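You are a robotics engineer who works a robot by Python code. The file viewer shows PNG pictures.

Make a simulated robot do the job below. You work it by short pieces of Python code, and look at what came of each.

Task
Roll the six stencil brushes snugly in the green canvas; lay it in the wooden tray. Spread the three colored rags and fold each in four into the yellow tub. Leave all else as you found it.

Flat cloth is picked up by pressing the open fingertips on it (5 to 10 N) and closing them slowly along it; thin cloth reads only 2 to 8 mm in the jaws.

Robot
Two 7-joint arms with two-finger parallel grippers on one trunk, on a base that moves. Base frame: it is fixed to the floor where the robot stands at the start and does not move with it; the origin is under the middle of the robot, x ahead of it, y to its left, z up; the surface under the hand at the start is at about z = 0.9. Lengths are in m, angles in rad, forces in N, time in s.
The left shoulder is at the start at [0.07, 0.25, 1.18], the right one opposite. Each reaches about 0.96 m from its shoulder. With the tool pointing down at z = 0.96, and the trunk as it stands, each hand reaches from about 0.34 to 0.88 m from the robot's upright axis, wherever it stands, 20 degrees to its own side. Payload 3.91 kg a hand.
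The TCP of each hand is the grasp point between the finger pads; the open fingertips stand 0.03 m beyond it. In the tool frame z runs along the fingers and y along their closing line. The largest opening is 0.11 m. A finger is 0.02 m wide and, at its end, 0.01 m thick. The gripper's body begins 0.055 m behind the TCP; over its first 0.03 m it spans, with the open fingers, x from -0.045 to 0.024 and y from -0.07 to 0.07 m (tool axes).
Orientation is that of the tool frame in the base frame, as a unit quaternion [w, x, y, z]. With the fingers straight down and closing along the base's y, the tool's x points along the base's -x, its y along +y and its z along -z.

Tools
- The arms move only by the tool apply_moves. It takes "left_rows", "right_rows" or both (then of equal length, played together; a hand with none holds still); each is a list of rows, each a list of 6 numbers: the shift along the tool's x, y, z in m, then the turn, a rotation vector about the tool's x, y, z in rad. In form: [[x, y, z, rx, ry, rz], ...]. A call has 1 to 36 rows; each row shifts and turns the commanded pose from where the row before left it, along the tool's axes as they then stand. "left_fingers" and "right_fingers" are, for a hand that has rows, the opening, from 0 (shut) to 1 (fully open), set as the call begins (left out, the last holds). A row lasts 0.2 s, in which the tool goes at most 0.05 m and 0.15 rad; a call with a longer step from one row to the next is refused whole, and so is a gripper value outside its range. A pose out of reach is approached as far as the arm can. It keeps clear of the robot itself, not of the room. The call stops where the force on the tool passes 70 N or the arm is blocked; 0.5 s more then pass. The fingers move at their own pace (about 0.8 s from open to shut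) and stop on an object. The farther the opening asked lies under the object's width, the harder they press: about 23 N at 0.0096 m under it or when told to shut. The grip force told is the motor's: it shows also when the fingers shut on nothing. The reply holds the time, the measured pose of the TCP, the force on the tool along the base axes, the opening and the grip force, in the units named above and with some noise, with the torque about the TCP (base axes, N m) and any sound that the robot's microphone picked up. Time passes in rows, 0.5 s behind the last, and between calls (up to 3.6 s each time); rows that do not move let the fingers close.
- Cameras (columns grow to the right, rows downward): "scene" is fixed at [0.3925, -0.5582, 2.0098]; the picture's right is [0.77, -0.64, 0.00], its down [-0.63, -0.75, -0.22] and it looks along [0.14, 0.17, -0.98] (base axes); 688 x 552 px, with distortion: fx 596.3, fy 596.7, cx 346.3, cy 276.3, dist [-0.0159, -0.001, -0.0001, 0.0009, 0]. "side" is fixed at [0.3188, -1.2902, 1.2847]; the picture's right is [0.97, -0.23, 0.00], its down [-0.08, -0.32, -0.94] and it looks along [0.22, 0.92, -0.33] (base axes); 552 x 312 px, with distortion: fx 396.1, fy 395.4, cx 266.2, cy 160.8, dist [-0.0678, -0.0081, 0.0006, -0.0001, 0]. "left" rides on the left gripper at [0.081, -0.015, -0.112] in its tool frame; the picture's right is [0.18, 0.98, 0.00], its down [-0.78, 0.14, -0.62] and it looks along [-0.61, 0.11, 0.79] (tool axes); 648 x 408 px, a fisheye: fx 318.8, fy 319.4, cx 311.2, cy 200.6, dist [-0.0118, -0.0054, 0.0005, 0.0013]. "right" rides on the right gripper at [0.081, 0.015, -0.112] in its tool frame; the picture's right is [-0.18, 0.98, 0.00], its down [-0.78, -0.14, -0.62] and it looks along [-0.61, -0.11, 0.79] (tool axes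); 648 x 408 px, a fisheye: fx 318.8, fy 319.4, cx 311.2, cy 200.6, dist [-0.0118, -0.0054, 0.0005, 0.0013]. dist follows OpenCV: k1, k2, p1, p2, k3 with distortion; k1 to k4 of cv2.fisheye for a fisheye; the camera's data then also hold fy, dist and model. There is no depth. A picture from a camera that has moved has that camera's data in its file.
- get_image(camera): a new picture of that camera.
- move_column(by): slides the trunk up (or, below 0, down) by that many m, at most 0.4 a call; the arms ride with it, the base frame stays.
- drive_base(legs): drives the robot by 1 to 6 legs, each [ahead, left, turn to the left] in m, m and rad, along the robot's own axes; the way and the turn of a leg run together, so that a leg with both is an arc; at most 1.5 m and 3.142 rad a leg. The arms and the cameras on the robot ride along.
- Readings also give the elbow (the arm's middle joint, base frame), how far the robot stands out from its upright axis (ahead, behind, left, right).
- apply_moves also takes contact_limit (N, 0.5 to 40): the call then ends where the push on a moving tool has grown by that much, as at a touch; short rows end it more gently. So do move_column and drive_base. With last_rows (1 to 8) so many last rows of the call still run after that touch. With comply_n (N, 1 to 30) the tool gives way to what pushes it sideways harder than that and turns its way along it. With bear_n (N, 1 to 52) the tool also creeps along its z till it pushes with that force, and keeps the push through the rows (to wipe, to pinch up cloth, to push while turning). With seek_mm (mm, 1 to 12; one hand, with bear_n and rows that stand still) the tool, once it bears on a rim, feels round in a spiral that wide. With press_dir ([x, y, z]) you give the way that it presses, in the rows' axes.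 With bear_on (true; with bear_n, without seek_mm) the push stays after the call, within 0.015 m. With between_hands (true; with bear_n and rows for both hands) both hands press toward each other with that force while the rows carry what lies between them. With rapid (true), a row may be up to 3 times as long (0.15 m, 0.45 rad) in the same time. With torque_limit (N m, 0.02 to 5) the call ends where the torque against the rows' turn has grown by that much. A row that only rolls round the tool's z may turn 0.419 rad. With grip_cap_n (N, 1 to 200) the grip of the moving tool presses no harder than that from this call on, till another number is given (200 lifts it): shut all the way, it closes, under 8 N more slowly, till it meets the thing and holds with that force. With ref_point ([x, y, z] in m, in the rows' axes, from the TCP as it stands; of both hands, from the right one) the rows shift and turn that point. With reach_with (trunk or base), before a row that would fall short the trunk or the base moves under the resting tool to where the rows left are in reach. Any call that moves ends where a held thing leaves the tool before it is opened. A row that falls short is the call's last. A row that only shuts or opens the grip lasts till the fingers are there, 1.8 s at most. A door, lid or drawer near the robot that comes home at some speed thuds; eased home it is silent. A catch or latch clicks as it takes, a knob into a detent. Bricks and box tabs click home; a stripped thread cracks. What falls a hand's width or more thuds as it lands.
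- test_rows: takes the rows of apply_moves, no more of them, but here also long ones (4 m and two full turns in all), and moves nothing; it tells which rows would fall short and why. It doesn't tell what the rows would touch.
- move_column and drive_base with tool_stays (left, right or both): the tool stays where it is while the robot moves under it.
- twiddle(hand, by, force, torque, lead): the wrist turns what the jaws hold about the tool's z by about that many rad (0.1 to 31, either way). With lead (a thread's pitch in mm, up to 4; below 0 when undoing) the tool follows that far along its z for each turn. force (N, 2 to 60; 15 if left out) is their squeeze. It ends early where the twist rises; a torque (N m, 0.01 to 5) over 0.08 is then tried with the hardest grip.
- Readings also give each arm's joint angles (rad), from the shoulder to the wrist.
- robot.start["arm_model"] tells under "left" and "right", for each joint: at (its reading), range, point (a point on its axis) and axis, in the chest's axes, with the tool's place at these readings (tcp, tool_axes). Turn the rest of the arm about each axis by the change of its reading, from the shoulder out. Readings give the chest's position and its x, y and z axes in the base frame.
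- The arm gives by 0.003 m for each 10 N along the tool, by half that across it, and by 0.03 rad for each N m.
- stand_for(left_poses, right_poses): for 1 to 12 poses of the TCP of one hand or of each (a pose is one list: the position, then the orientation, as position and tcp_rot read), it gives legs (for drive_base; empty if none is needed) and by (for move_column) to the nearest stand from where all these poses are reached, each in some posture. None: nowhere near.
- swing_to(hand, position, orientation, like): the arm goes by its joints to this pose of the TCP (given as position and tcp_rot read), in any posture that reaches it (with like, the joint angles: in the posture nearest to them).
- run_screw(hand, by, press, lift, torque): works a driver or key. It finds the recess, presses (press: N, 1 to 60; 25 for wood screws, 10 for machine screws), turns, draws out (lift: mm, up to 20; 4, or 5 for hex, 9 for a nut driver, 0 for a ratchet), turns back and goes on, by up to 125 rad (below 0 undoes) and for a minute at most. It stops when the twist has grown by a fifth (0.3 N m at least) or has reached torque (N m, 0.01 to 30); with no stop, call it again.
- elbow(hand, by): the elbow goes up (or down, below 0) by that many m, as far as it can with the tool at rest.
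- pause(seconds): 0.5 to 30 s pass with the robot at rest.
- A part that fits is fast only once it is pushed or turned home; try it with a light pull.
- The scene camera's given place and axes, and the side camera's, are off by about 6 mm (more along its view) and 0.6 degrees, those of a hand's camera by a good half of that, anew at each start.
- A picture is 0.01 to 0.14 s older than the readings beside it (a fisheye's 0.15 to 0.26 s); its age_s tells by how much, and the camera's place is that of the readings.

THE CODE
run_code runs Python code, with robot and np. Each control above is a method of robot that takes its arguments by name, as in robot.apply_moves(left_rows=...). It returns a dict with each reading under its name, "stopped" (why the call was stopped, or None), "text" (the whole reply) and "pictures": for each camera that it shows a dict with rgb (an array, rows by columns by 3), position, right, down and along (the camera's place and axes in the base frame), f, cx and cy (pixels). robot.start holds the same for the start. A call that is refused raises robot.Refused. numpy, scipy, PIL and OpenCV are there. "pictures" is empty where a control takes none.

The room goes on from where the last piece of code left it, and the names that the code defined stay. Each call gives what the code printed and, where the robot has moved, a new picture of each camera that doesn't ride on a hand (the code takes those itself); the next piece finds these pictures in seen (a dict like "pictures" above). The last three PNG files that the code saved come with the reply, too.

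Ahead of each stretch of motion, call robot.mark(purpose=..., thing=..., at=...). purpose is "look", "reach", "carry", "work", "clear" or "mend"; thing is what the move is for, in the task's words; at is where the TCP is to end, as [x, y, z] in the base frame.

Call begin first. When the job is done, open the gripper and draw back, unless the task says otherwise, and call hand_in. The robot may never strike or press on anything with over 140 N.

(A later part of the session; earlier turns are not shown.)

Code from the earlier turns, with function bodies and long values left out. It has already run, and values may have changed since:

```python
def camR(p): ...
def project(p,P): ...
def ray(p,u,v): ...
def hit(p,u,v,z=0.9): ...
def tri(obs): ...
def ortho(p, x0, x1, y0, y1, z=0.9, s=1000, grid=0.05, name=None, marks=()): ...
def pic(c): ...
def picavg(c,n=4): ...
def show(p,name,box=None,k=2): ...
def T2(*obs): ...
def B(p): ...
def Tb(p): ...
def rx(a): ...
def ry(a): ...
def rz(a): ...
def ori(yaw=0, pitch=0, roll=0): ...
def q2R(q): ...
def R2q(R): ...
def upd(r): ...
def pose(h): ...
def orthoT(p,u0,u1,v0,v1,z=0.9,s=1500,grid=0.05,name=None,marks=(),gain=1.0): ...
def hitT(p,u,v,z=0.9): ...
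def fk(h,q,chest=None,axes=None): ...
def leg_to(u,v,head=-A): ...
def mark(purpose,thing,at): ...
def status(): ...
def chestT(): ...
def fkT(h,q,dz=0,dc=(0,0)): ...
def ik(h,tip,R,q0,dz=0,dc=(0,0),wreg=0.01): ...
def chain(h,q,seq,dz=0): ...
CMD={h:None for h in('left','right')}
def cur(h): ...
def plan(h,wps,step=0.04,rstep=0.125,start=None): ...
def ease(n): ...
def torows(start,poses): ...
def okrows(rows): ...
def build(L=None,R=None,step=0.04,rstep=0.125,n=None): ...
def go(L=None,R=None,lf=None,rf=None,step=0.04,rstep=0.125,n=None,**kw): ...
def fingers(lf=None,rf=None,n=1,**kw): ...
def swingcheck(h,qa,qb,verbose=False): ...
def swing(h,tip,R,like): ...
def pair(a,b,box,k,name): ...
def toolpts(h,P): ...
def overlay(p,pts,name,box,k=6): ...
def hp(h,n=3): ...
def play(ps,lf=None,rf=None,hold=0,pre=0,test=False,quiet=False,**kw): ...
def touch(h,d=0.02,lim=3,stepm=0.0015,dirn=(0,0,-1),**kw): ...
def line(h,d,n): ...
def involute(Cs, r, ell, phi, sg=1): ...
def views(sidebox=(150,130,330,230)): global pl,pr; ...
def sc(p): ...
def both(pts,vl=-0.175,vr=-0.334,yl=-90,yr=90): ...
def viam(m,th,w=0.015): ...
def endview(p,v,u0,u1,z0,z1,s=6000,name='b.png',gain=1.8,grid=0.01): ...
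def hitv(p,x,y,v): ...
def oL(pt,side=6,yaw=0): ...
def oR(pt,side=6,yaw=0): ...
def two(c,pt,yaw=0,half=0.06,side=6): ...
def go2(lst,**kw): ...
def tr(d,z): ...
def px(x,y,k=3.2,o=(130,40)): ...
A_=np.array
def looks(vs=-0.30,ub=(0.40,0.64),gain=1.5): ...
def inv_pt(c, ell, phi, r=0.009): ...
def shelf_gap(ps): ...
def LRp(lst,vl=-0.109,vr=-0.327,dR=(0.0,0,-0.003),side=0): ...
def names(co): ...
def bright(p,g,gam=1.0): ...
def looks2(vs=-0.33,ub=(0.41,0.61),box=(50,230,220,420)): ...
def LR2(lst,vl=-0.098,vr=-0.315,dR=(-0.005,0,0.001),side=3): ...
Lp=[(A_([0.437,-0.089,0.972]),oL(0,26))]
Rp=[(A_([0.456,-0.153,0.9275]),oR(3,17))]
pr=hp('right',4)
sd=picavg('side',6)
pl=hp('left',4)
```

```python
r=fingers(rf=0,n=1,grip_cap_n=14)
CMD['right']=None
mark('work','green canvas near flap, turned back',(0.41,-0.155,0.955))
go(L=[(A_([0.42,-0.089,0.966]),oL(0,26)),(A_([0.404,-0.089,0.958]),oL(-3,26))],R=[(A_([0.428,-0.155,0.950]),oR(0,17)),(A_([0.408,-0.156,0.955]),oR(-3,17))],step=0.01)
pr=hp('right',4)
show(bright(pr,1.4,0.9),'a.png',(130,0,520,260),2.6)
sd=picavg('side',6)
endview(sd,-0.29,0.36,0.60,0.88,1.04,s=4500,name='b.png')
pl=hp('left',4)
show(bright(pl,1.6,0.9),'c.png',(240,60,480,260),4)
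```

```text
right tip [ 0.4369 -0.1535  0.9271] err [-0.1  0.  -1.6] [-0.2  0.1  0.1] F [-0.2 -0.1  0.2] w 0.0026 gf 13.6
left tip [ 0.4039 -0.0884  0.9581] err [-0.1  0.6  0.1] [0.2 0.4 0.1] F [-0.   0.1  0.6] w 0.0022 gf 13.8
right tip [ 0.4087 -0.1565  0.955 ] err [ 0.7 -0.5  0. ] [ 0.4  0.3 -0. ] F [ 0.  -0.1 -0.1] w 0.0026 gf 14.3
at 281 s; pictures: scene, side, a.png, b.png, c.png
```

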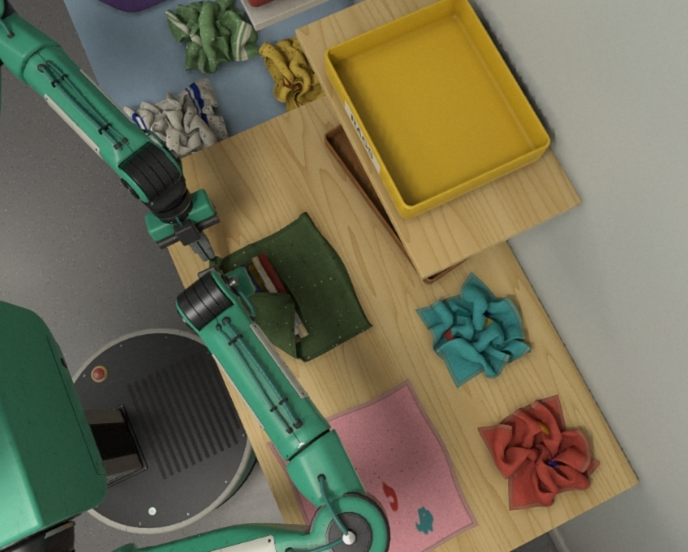

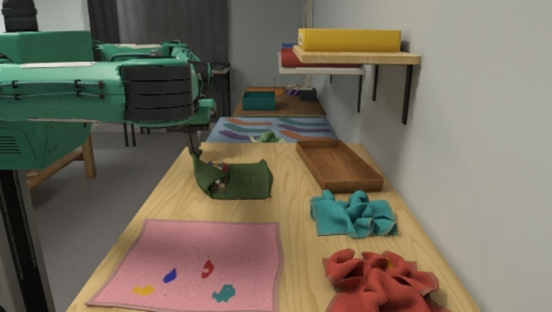

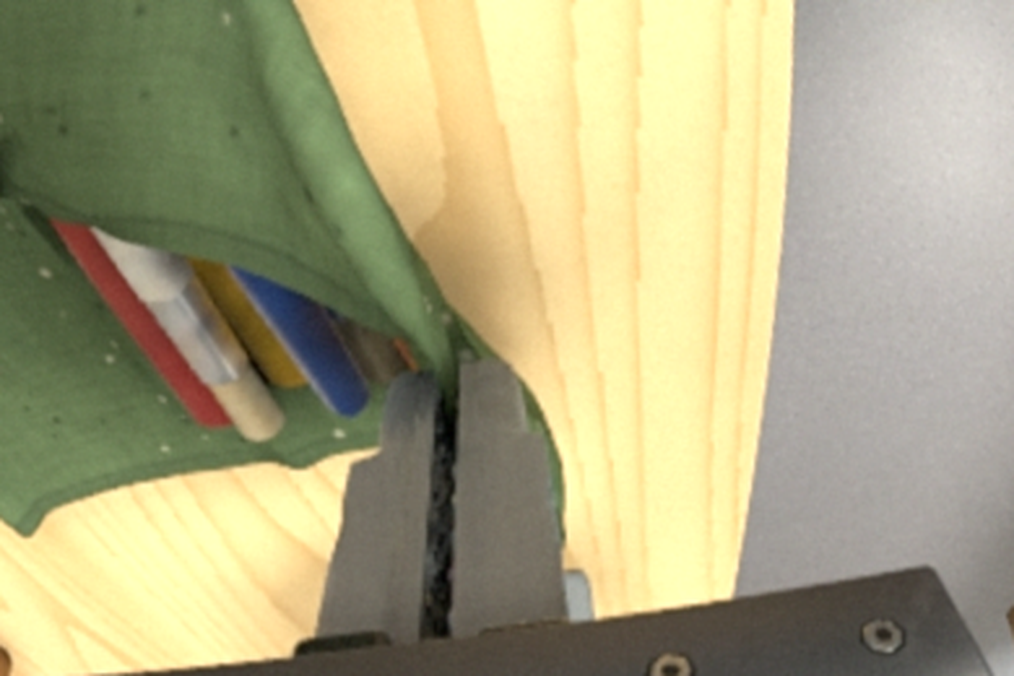

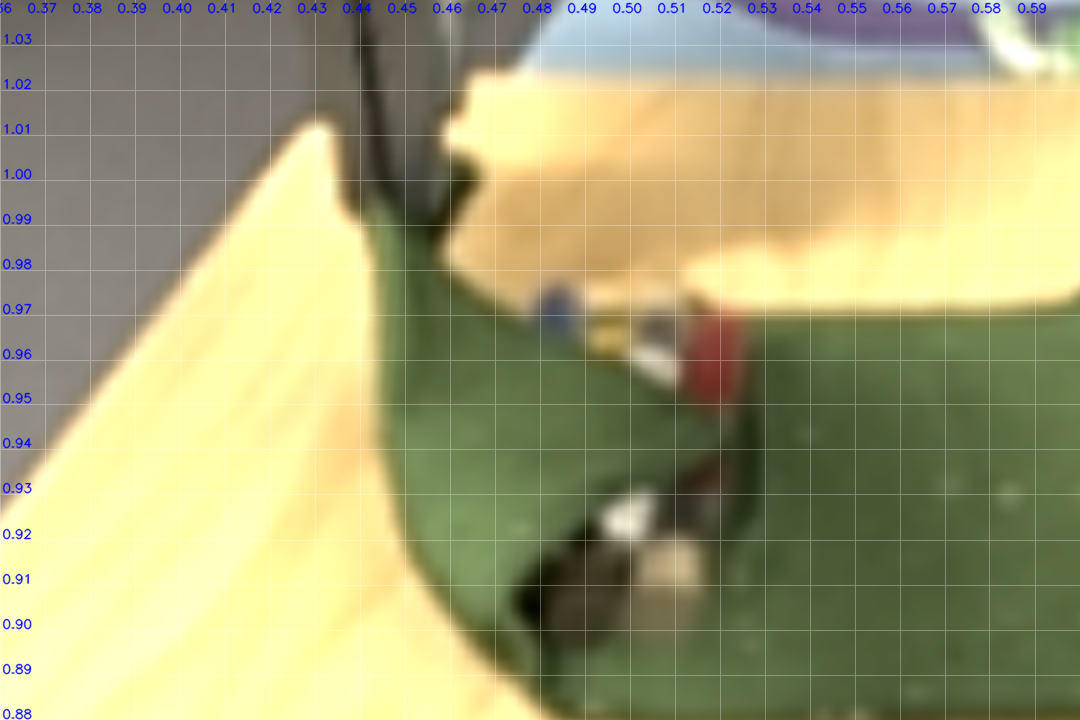

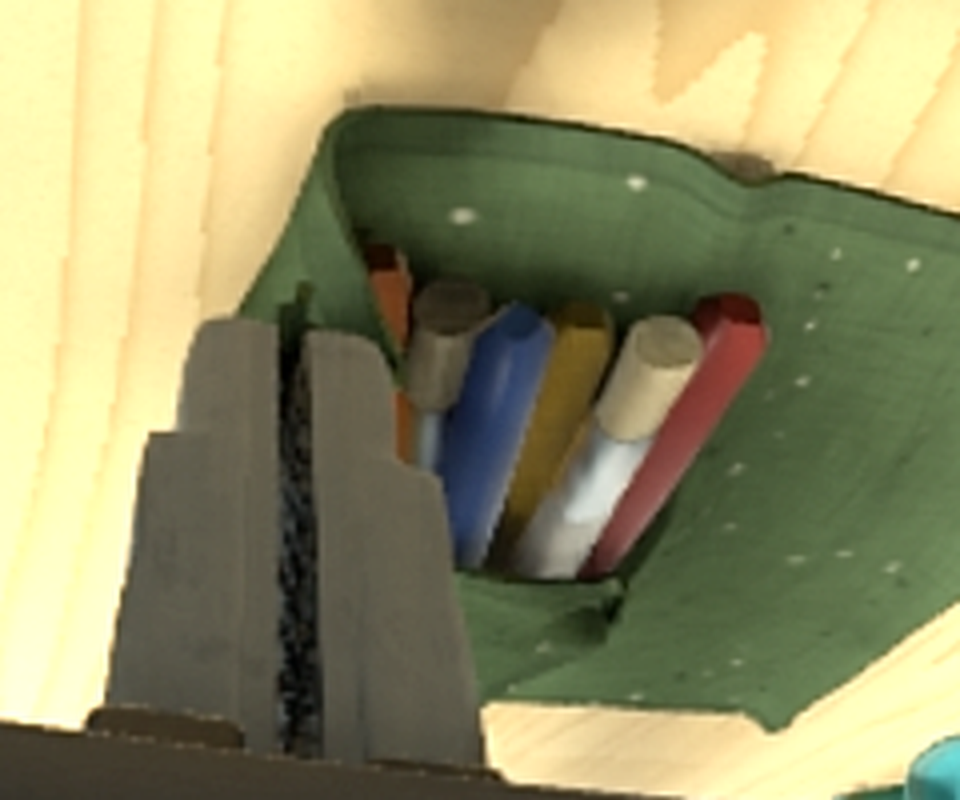

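```python
ps=sc(picavg('scene',4))
orthoT(ps,0.34,0.66,-0.38,-0.04,0.915,3200,0.02,'c.png',gain=1.6)
pr=hp('right',4)
show(bright(pr,1.4,0.9),'a.png',(60,0,460,260),2.8)
```

```text
at 281 s; pictures: c.png, a.png
```

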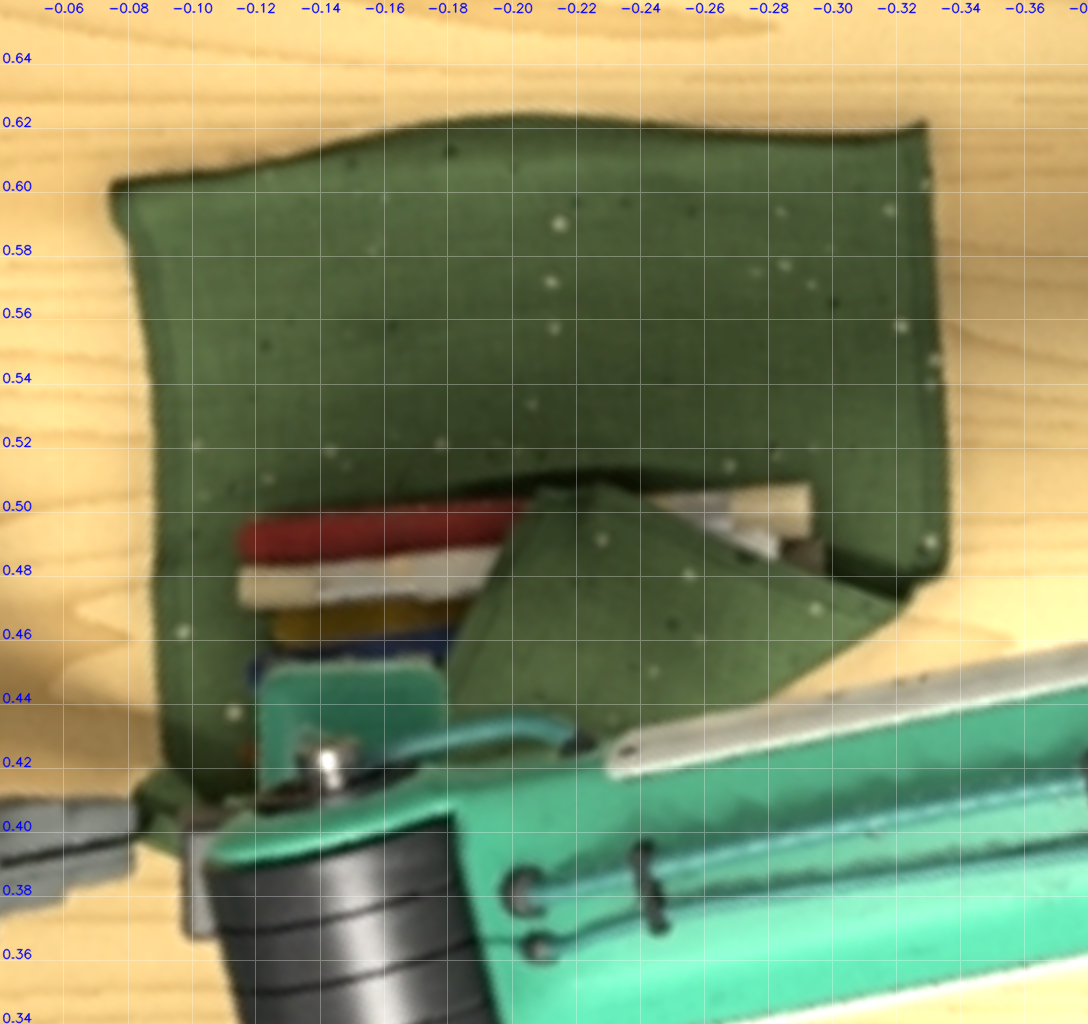

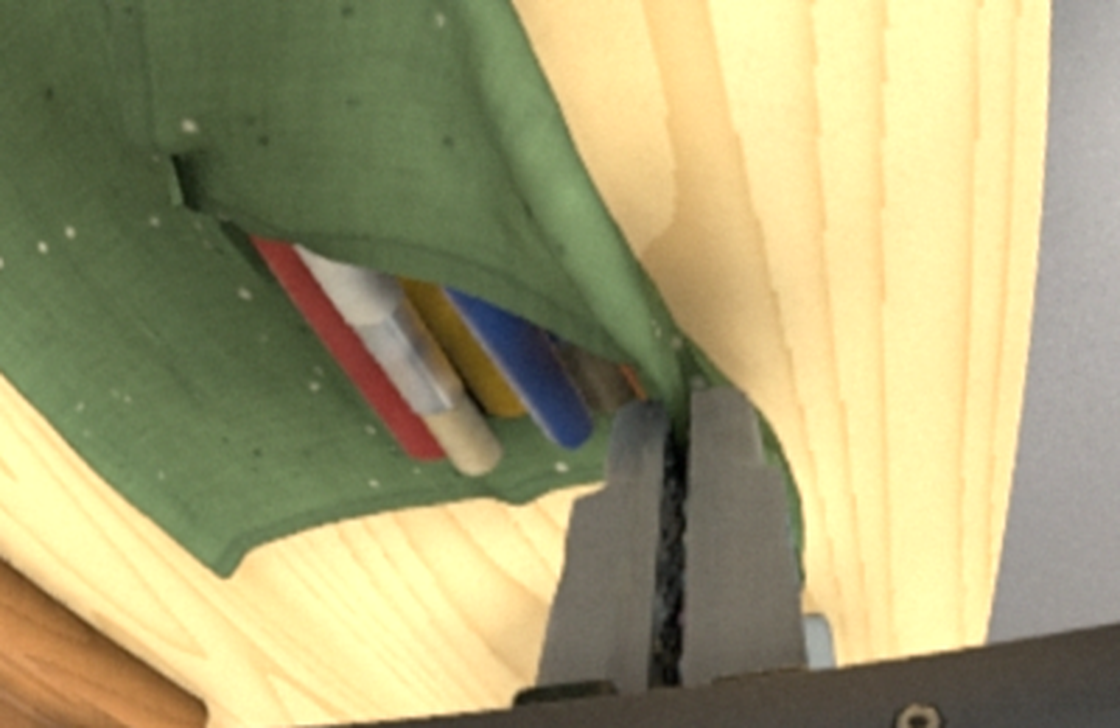

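```python
go(L=[(A_([0.398,-0.087,0.955]),oL(-2,26))],R=[(A_([0.400,-0.160,0.950]),oR(-1,16))],n=2)
go(R=[(A_([0.399,-0.163,0.911]),oR(0,15))],rf=0.010,step=0.011,pre=1)
go(L=[(A_([0.396,-0.087,0.953]),oL(-2,20)),(A_([0.396,-0.087,0.953]),oL(-2,12))],R=[(A_([0.399,-0.20,0.909]),oR(0,11)),(A_([0.400,-0.245,0.908]),oR(0,7))],step=0.012)
pr=hp('right',4)
show(bright(pr,1.4,0.9),'a.png',(130,0,520,260),2.6)
sd=picavg('side',6)
endview(sd,-0.29,0.36,0.60,0.88,1.04,s=4500,name='b.png')
ps=sc(picavg('scene',4))
orthoT(ps,0.34,0.66,-0.38,-0.04,0.915,3200,0.02,'c.png',gain=1.6)
```

```text
left tip [ 0.3976 -0.0875  0.9552] err [-0.4 -0.5  0.2] [-0.3 -0.3  0.1] F [-0.1  0.1  0.3] w 0.0022 gf 14.7
right tip [ 0.3999 -0.1602  0.95  ] err [-0.1 -0.2 -0. ] [-0.  -0.3  0. ] F [-0.1 -0.1  0. ] w 0.0026 gf 14.1
right tip [ 0.3993 -0.1625  0.9111] err [0.3 0.5 0.1] [-0.2 -0.1 -0. ] F [-0.4  0.1  0.4] w 0.0091 gf 0.0
left tip [ 0.3966 -0.087   0.9531] err [ 0.6 -0.   0.1] [ 0.5 -0.1  0.1] F [-0.2 -0.3  0.1] w 0.0022 gf 14.3
right tip [ 0.3996 -0.2455  0.9072] err [-0.4 -0.5 -0.8] [-0.   0.4  0. ] F [-0.7  0.2  0.7] w 0.0091 gf 0.1
at 286 s; pictures: scene, side, a.png, b.png, c.png
```

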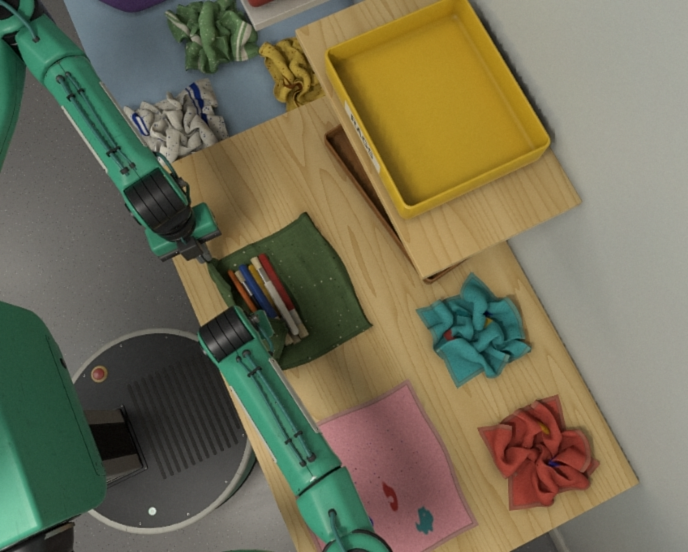

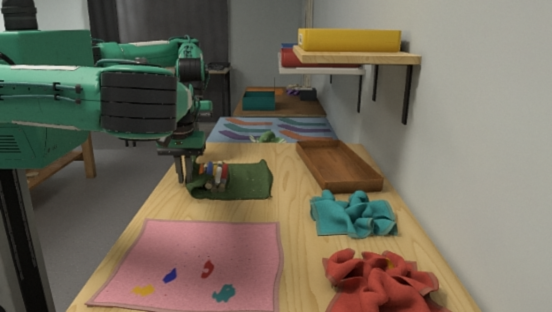

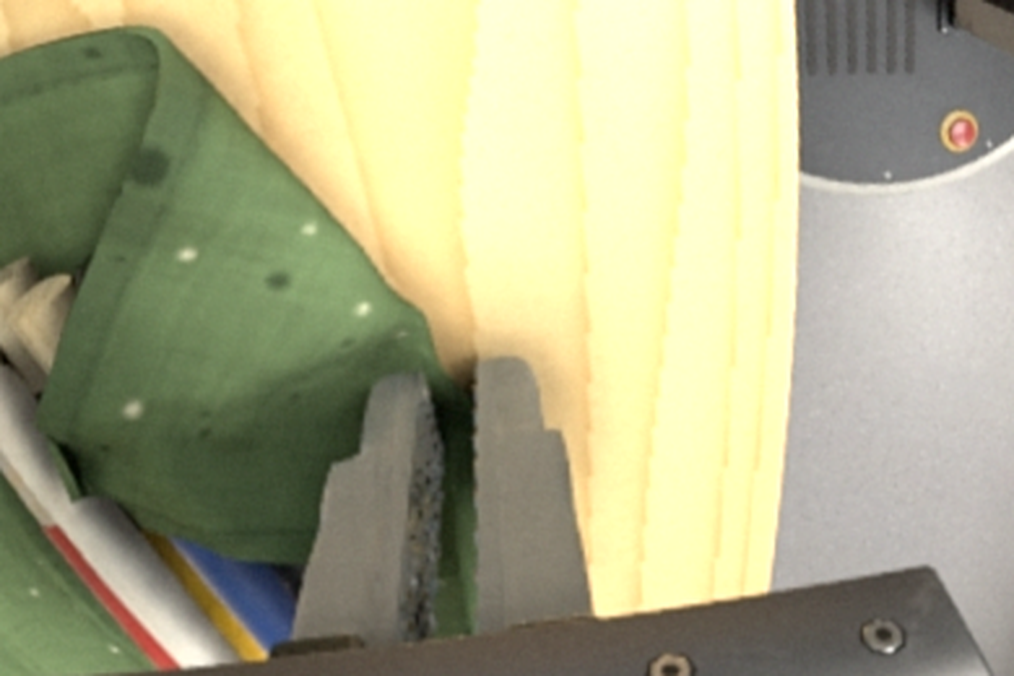

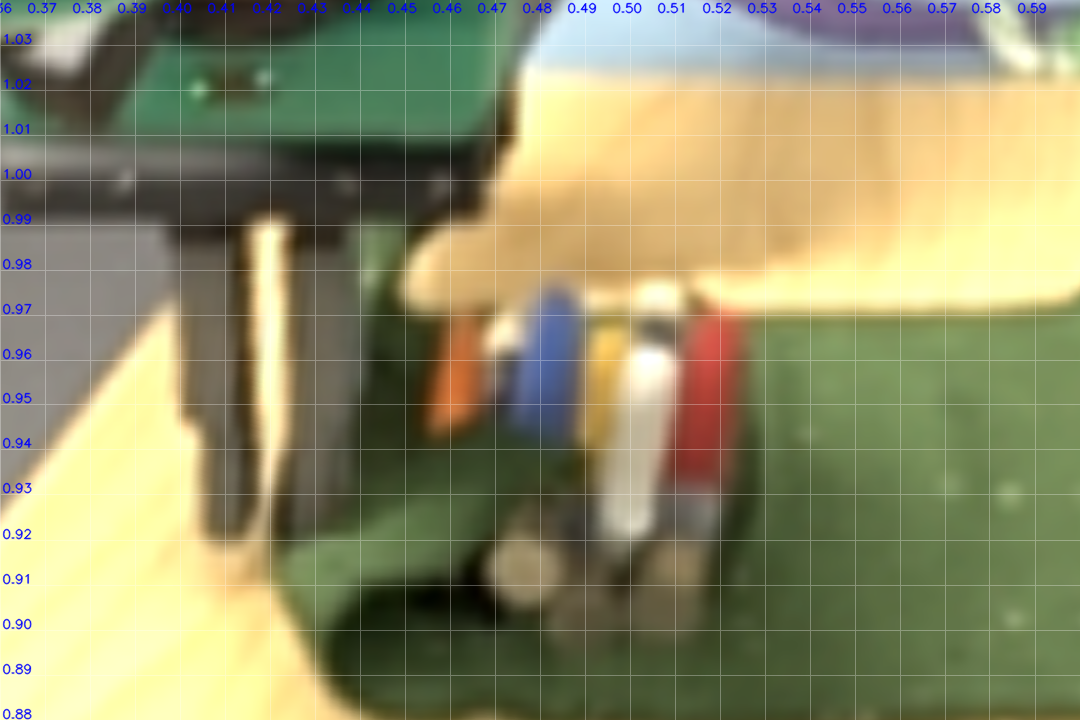

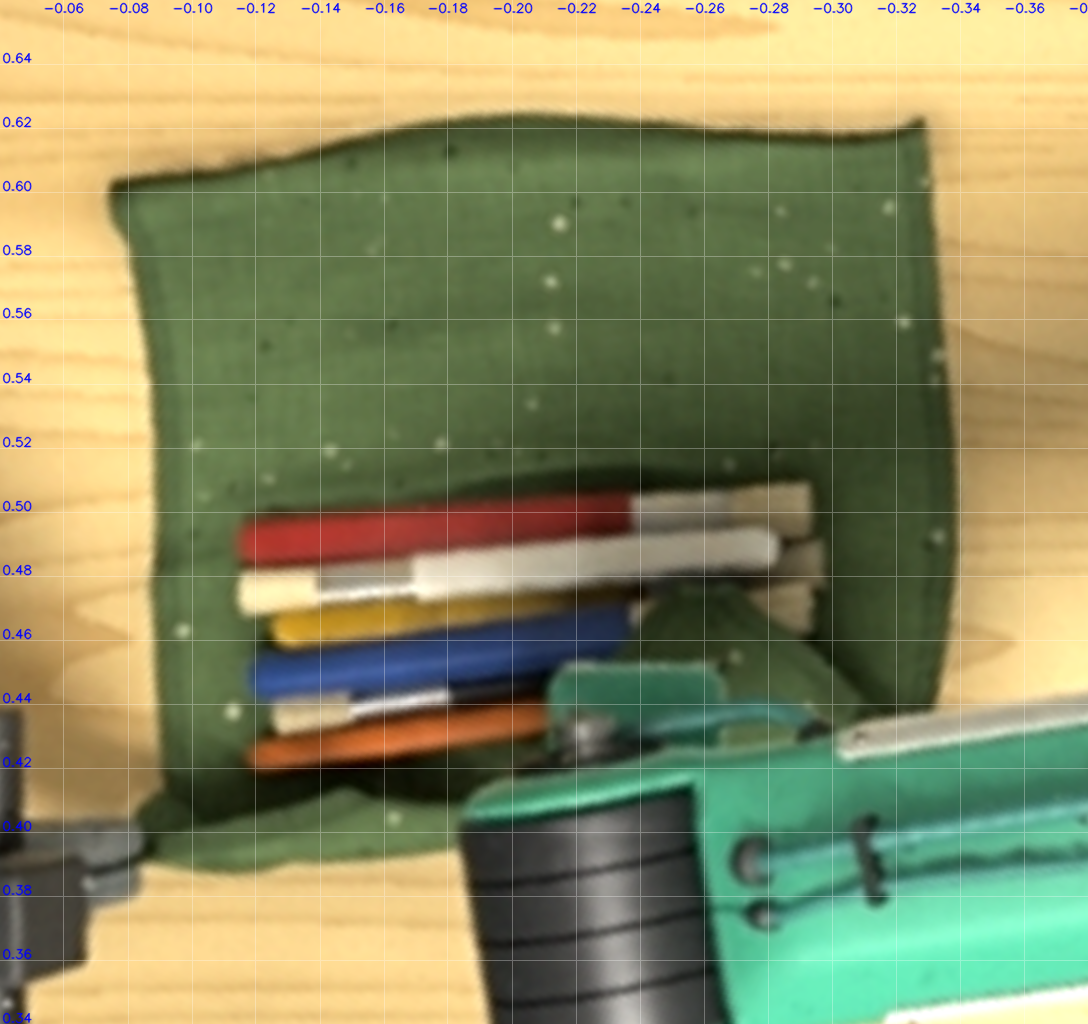

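```python
mark('reach','orange stencil brush',(0.425,-0.195,0.945))
go(L=[(A_([0.385,-0.087,0.945]),oL(-6,12)),(A_([0.372,-0.087,0.930]),oL(-10,13)),(A_([0.368,-0.087,0.918]),oL(-12,14))],
   R=[(A_([0.399,-0.243,0.935]),oR(0,6)),(A_([0.41,-0.22,0.953]),oR(0,4,3)),(A_([0.425,-0.195,0.95]),oR(0,3,6))],rf=0.024,step=0.015)
pr=hp('right',6)
orthoT(pr,0.34,0.53,-0.31,-0.08,0.909,4800,0.01,'a.png',gain=1.3)
sd=picavg('side',6)
endview(sd,-0.29,0.36,0.56,0.88,1.0,s=5500,name='b.png')
pl=hp('left',4)
show(bright(pl,1.6,0.9),'c.png',(280,80,520,280),4)
```

```text
left tip [ 0.3701 -0.0872  0.9241] err [ 2.1 -0.2  6.1] [0.1 1.3 0. ] F [-0.2  0.   0.4] w 0.0022 gf 14.4
right tip [ 0.4214 -0.1996  0.9527] err [-3.6 -4.6  2.7] [ 0.3 -0.  -0.6] F [-0.4 -0.1  0.5] w 0.0242 gf 0.0
STOP: None ['left hand out of reach, approached as far as the arm can: row 6 (row 6: joint 4 at its end (1 is at the shoulder); short by 0.004 m and 0.017 rad)']
at 287 s; pictures: scene, side, a.png, b.png, c.png
```

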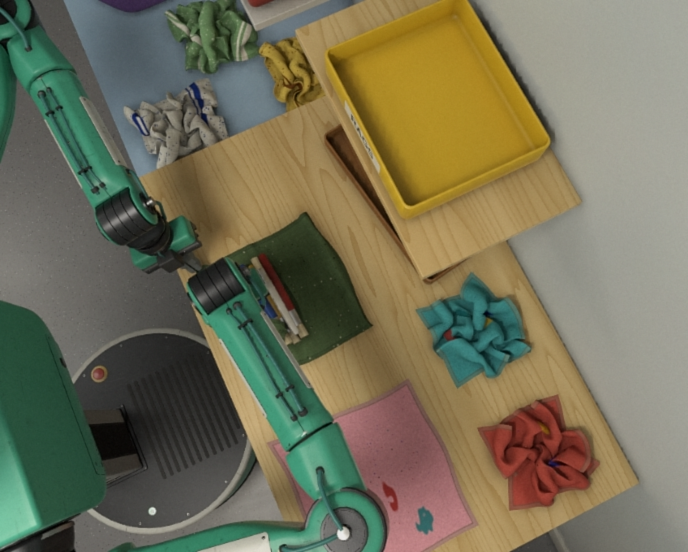

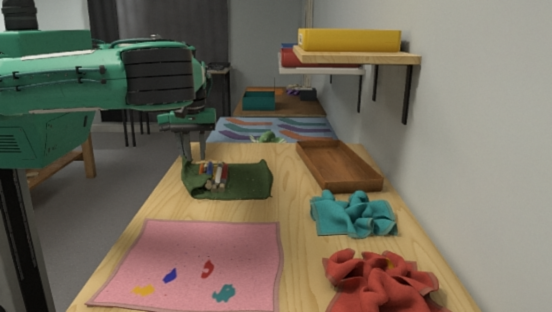

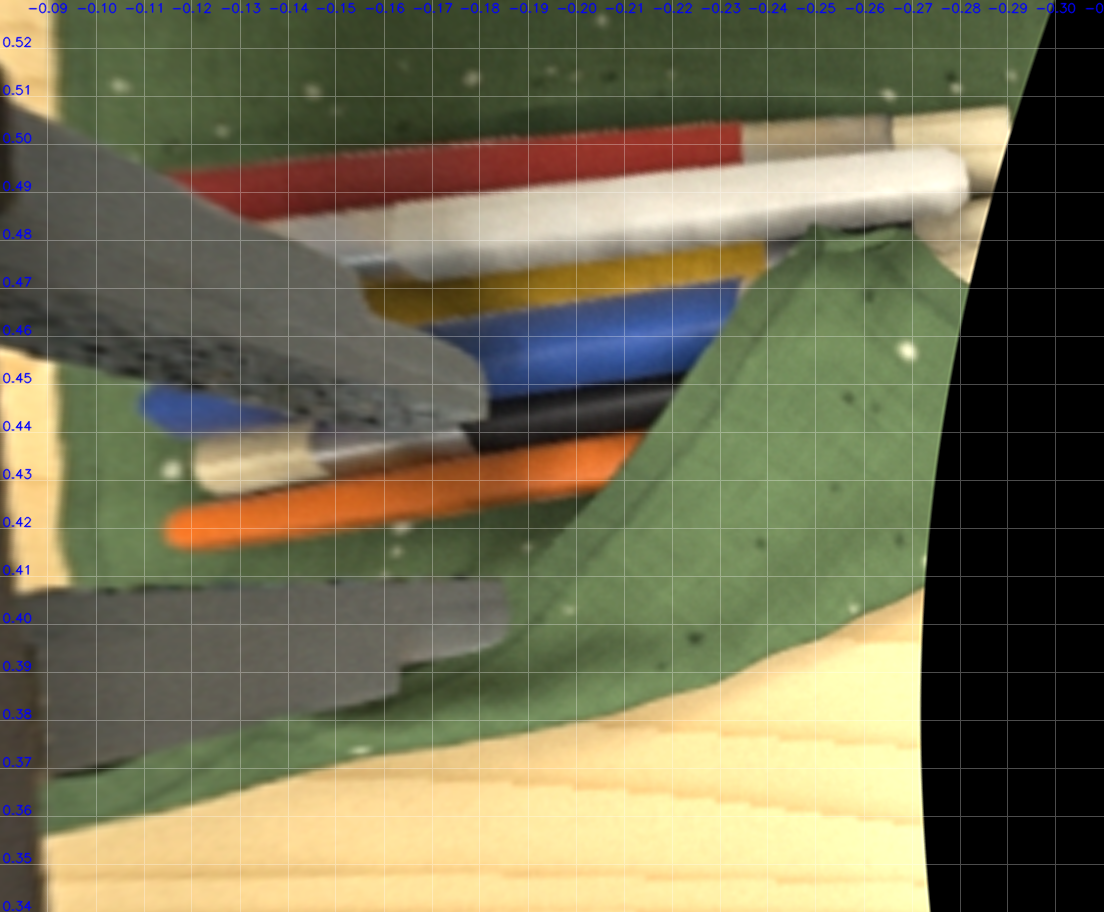

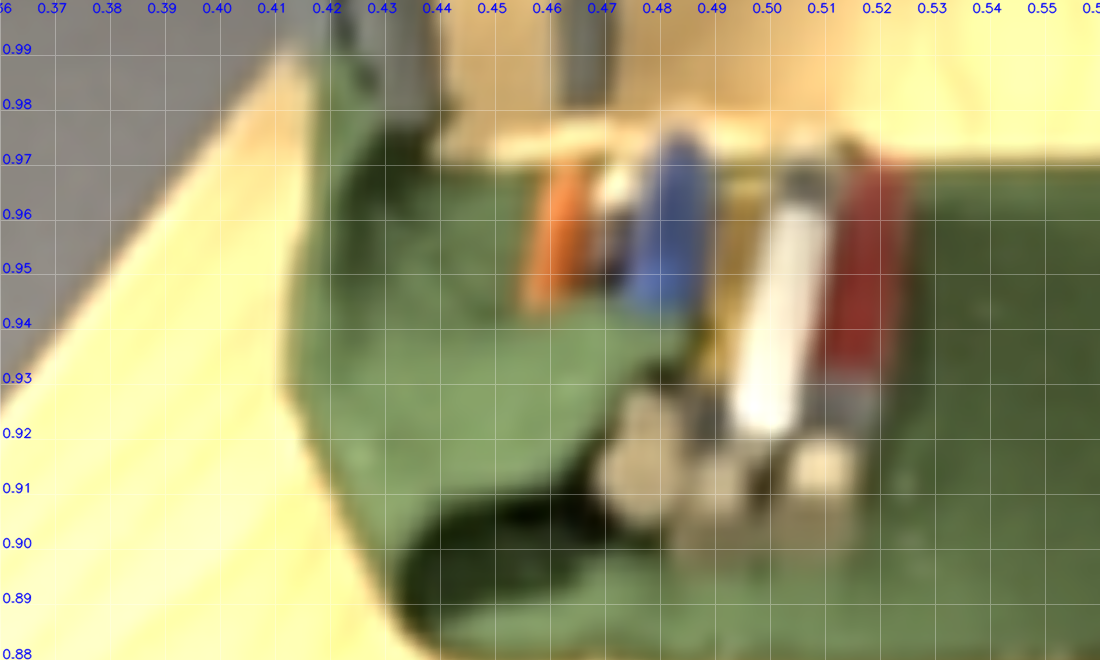

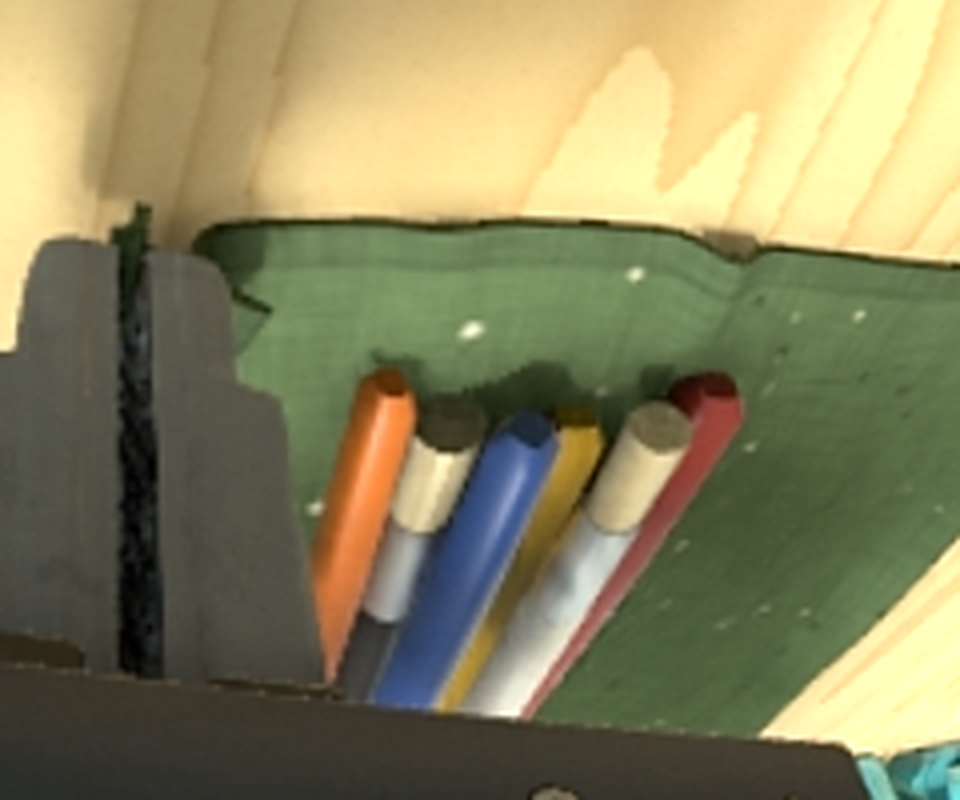

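```python
CMD['left']=None;CMD['right']=None
Rp=[(A_([0.45,-0.26,0.953]),oR(14,1,2)),(A_([0.478,-0.305,0.942]),oR(32,0)),(A_([0.468,-0.310,0.925]),oR(42,0))]
go(R=Rp,test=True)
mark('reach','green canvas near flap, right corner',(0.428,-0.31,0.924))
go(R=Rp,rf=0.034)
pr=hp('right',6)
show(bright(pr,1.6,0.8),'a.png',(220,40,460,240),4.5)
sd=picavg('side',8)
endview(sd,-0.315,0.38,0.56,0.885,0.98,s=6000,name='b.png')
ps=sc(picavg('scene',4))
orthoT(ps,0.34,0.56,-0.38,-0.14,0.915,4200,0.01,'c.png',gain=1.6)
```

```text
every row is in reach
right tip [ 0.4675 -0.311   0.9249] err [-0.5 -1.  -0.1] [-0.1 -0.2  0. ] F [-0.4  1.   0.8] w 0.0341 gf 0.0
at 289 s; pictures: scene, side, a.png, b.png, c.png
```

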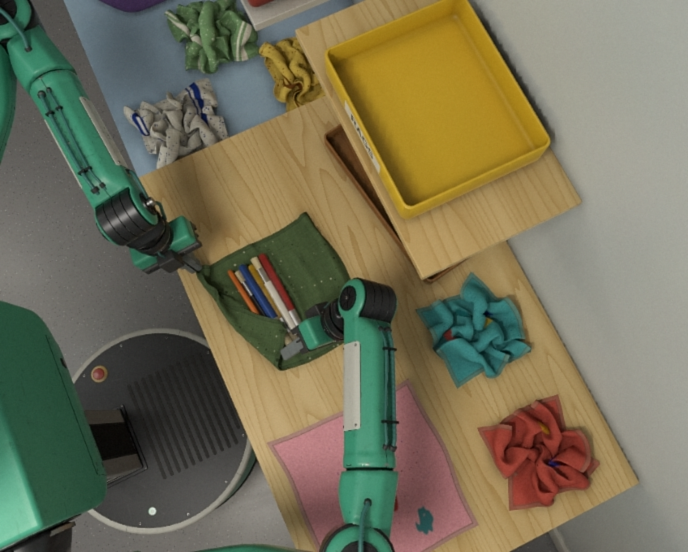

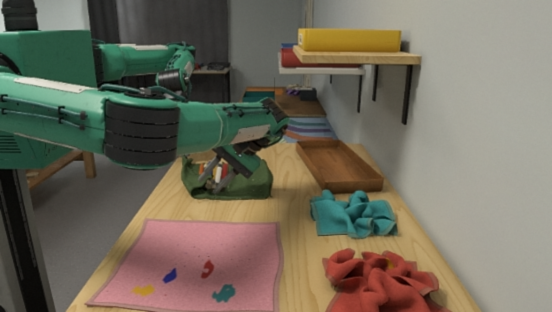

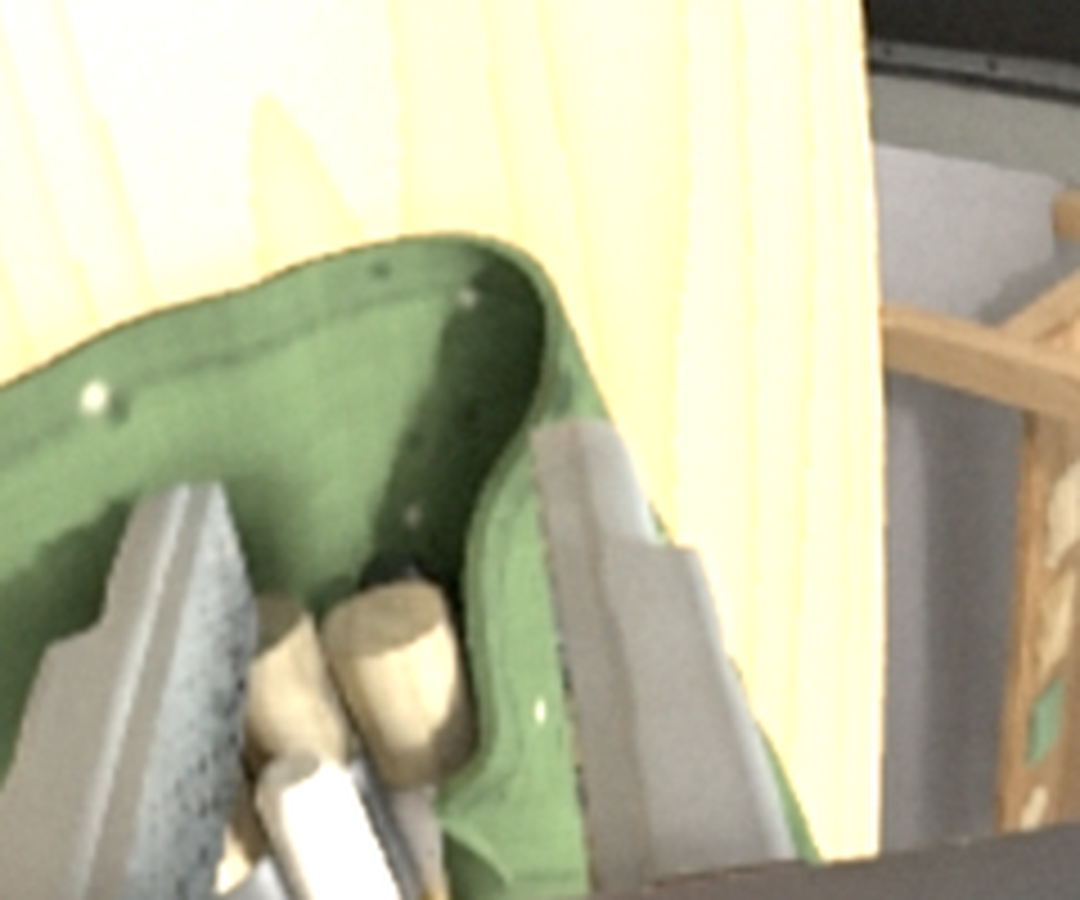

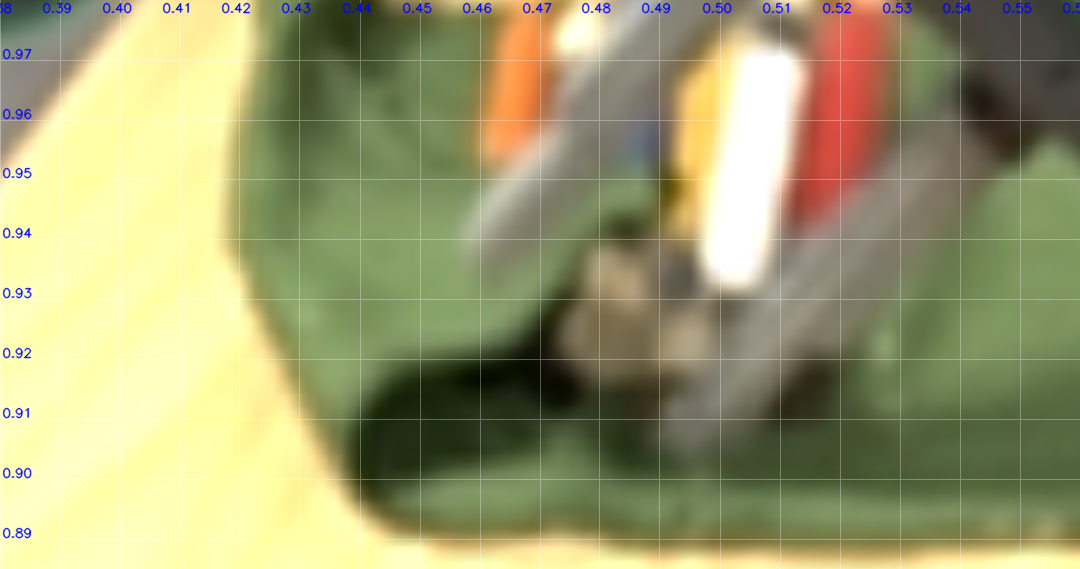

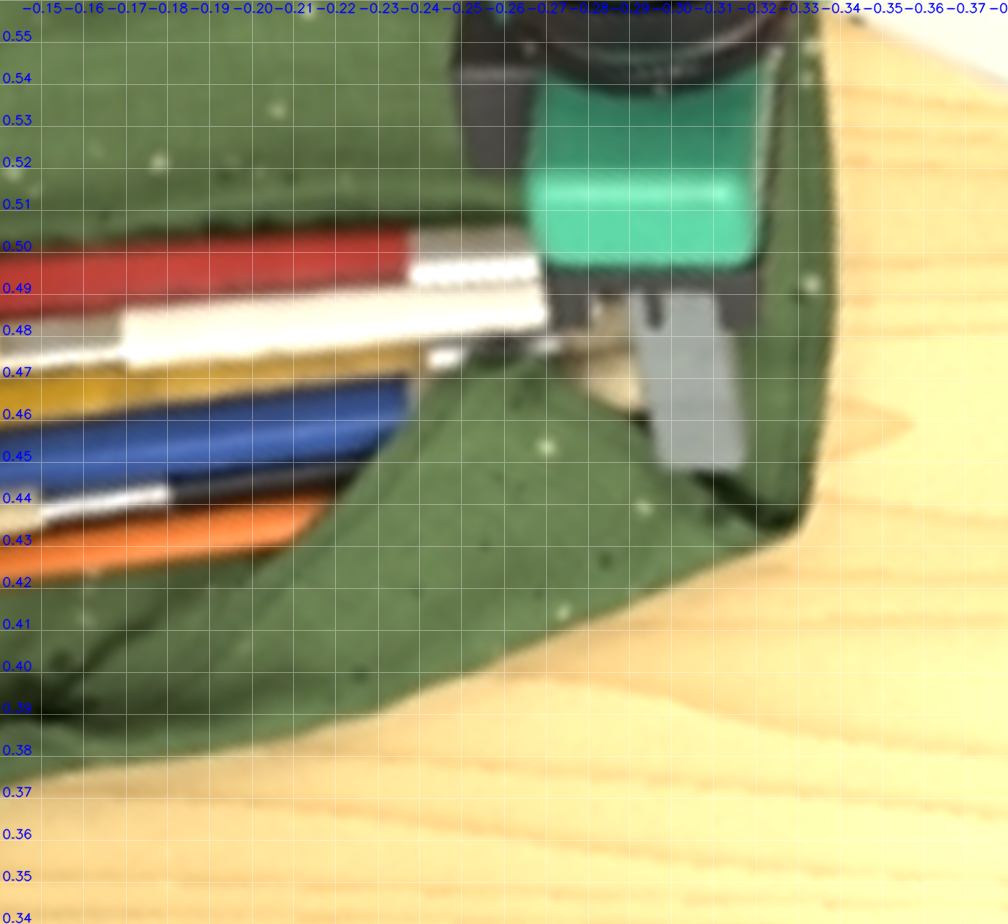

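```python
go(R=[(A_([0.437,-0.311,0.9248]),oR(42,0)),(A_([0.420,-0.302,0.9248]),oR(42,0))],step=0.009)
go(R=[(A_([0.428,-0.302,0.9185]),oR(42,0))],rf=0,n=6,grip_cap_n=14,hold=1)
mark('work','green canvas near flap, turned back',(0.395,-0.322,0.925))
go(R=[(A_([0.424,-0.308,0.932]),oR(28,0)),(A_([0.412,-0.316,0.934]),oR(10,0)),(A_([0.400,-0.320,0.926]),oR(-8,0))],step=0.01)
pr=hp('right',6)
show(bright(pr,1.6,0.8),'a.png',(160,40,460,270),3.6)
sd=picavg('side',8)
endview(sd,-0.315,0.34,0.56,0.885,1.0,s=5000,name='b.png')
ps=sc(picavg('scene',4))
orthoT(ps,0.32,0.56,-0.38,-0.06,0.915,3400,0.02,'c.png',gain=1.6)
```

```text
right tip [ 0.4203 -0.3017  0.9246] err [ 0.3  0.3 -0.2] [0.  0.1 0.1] F [-0.   0.8  0.7] w 0.0341 gf 0.0
right tip [ 0.4278 -0.3021  0.9189] err [-0.2 -0.1  0.4] [ 0.1 -0.1 -0.4] F [-0.3  0.8  0.5] w 0.0019 gf 17.3
right tip [ 0.3997 -0.3201  0.9255] err [-0.3 -0.1 -0.5] [ 0.3 -0.1  0.3] F [-0.5  0.3  0. ] w 0.0019 gf 14.3
at 295 s; pictures: scene, side, a.png, b.png, c.png
```

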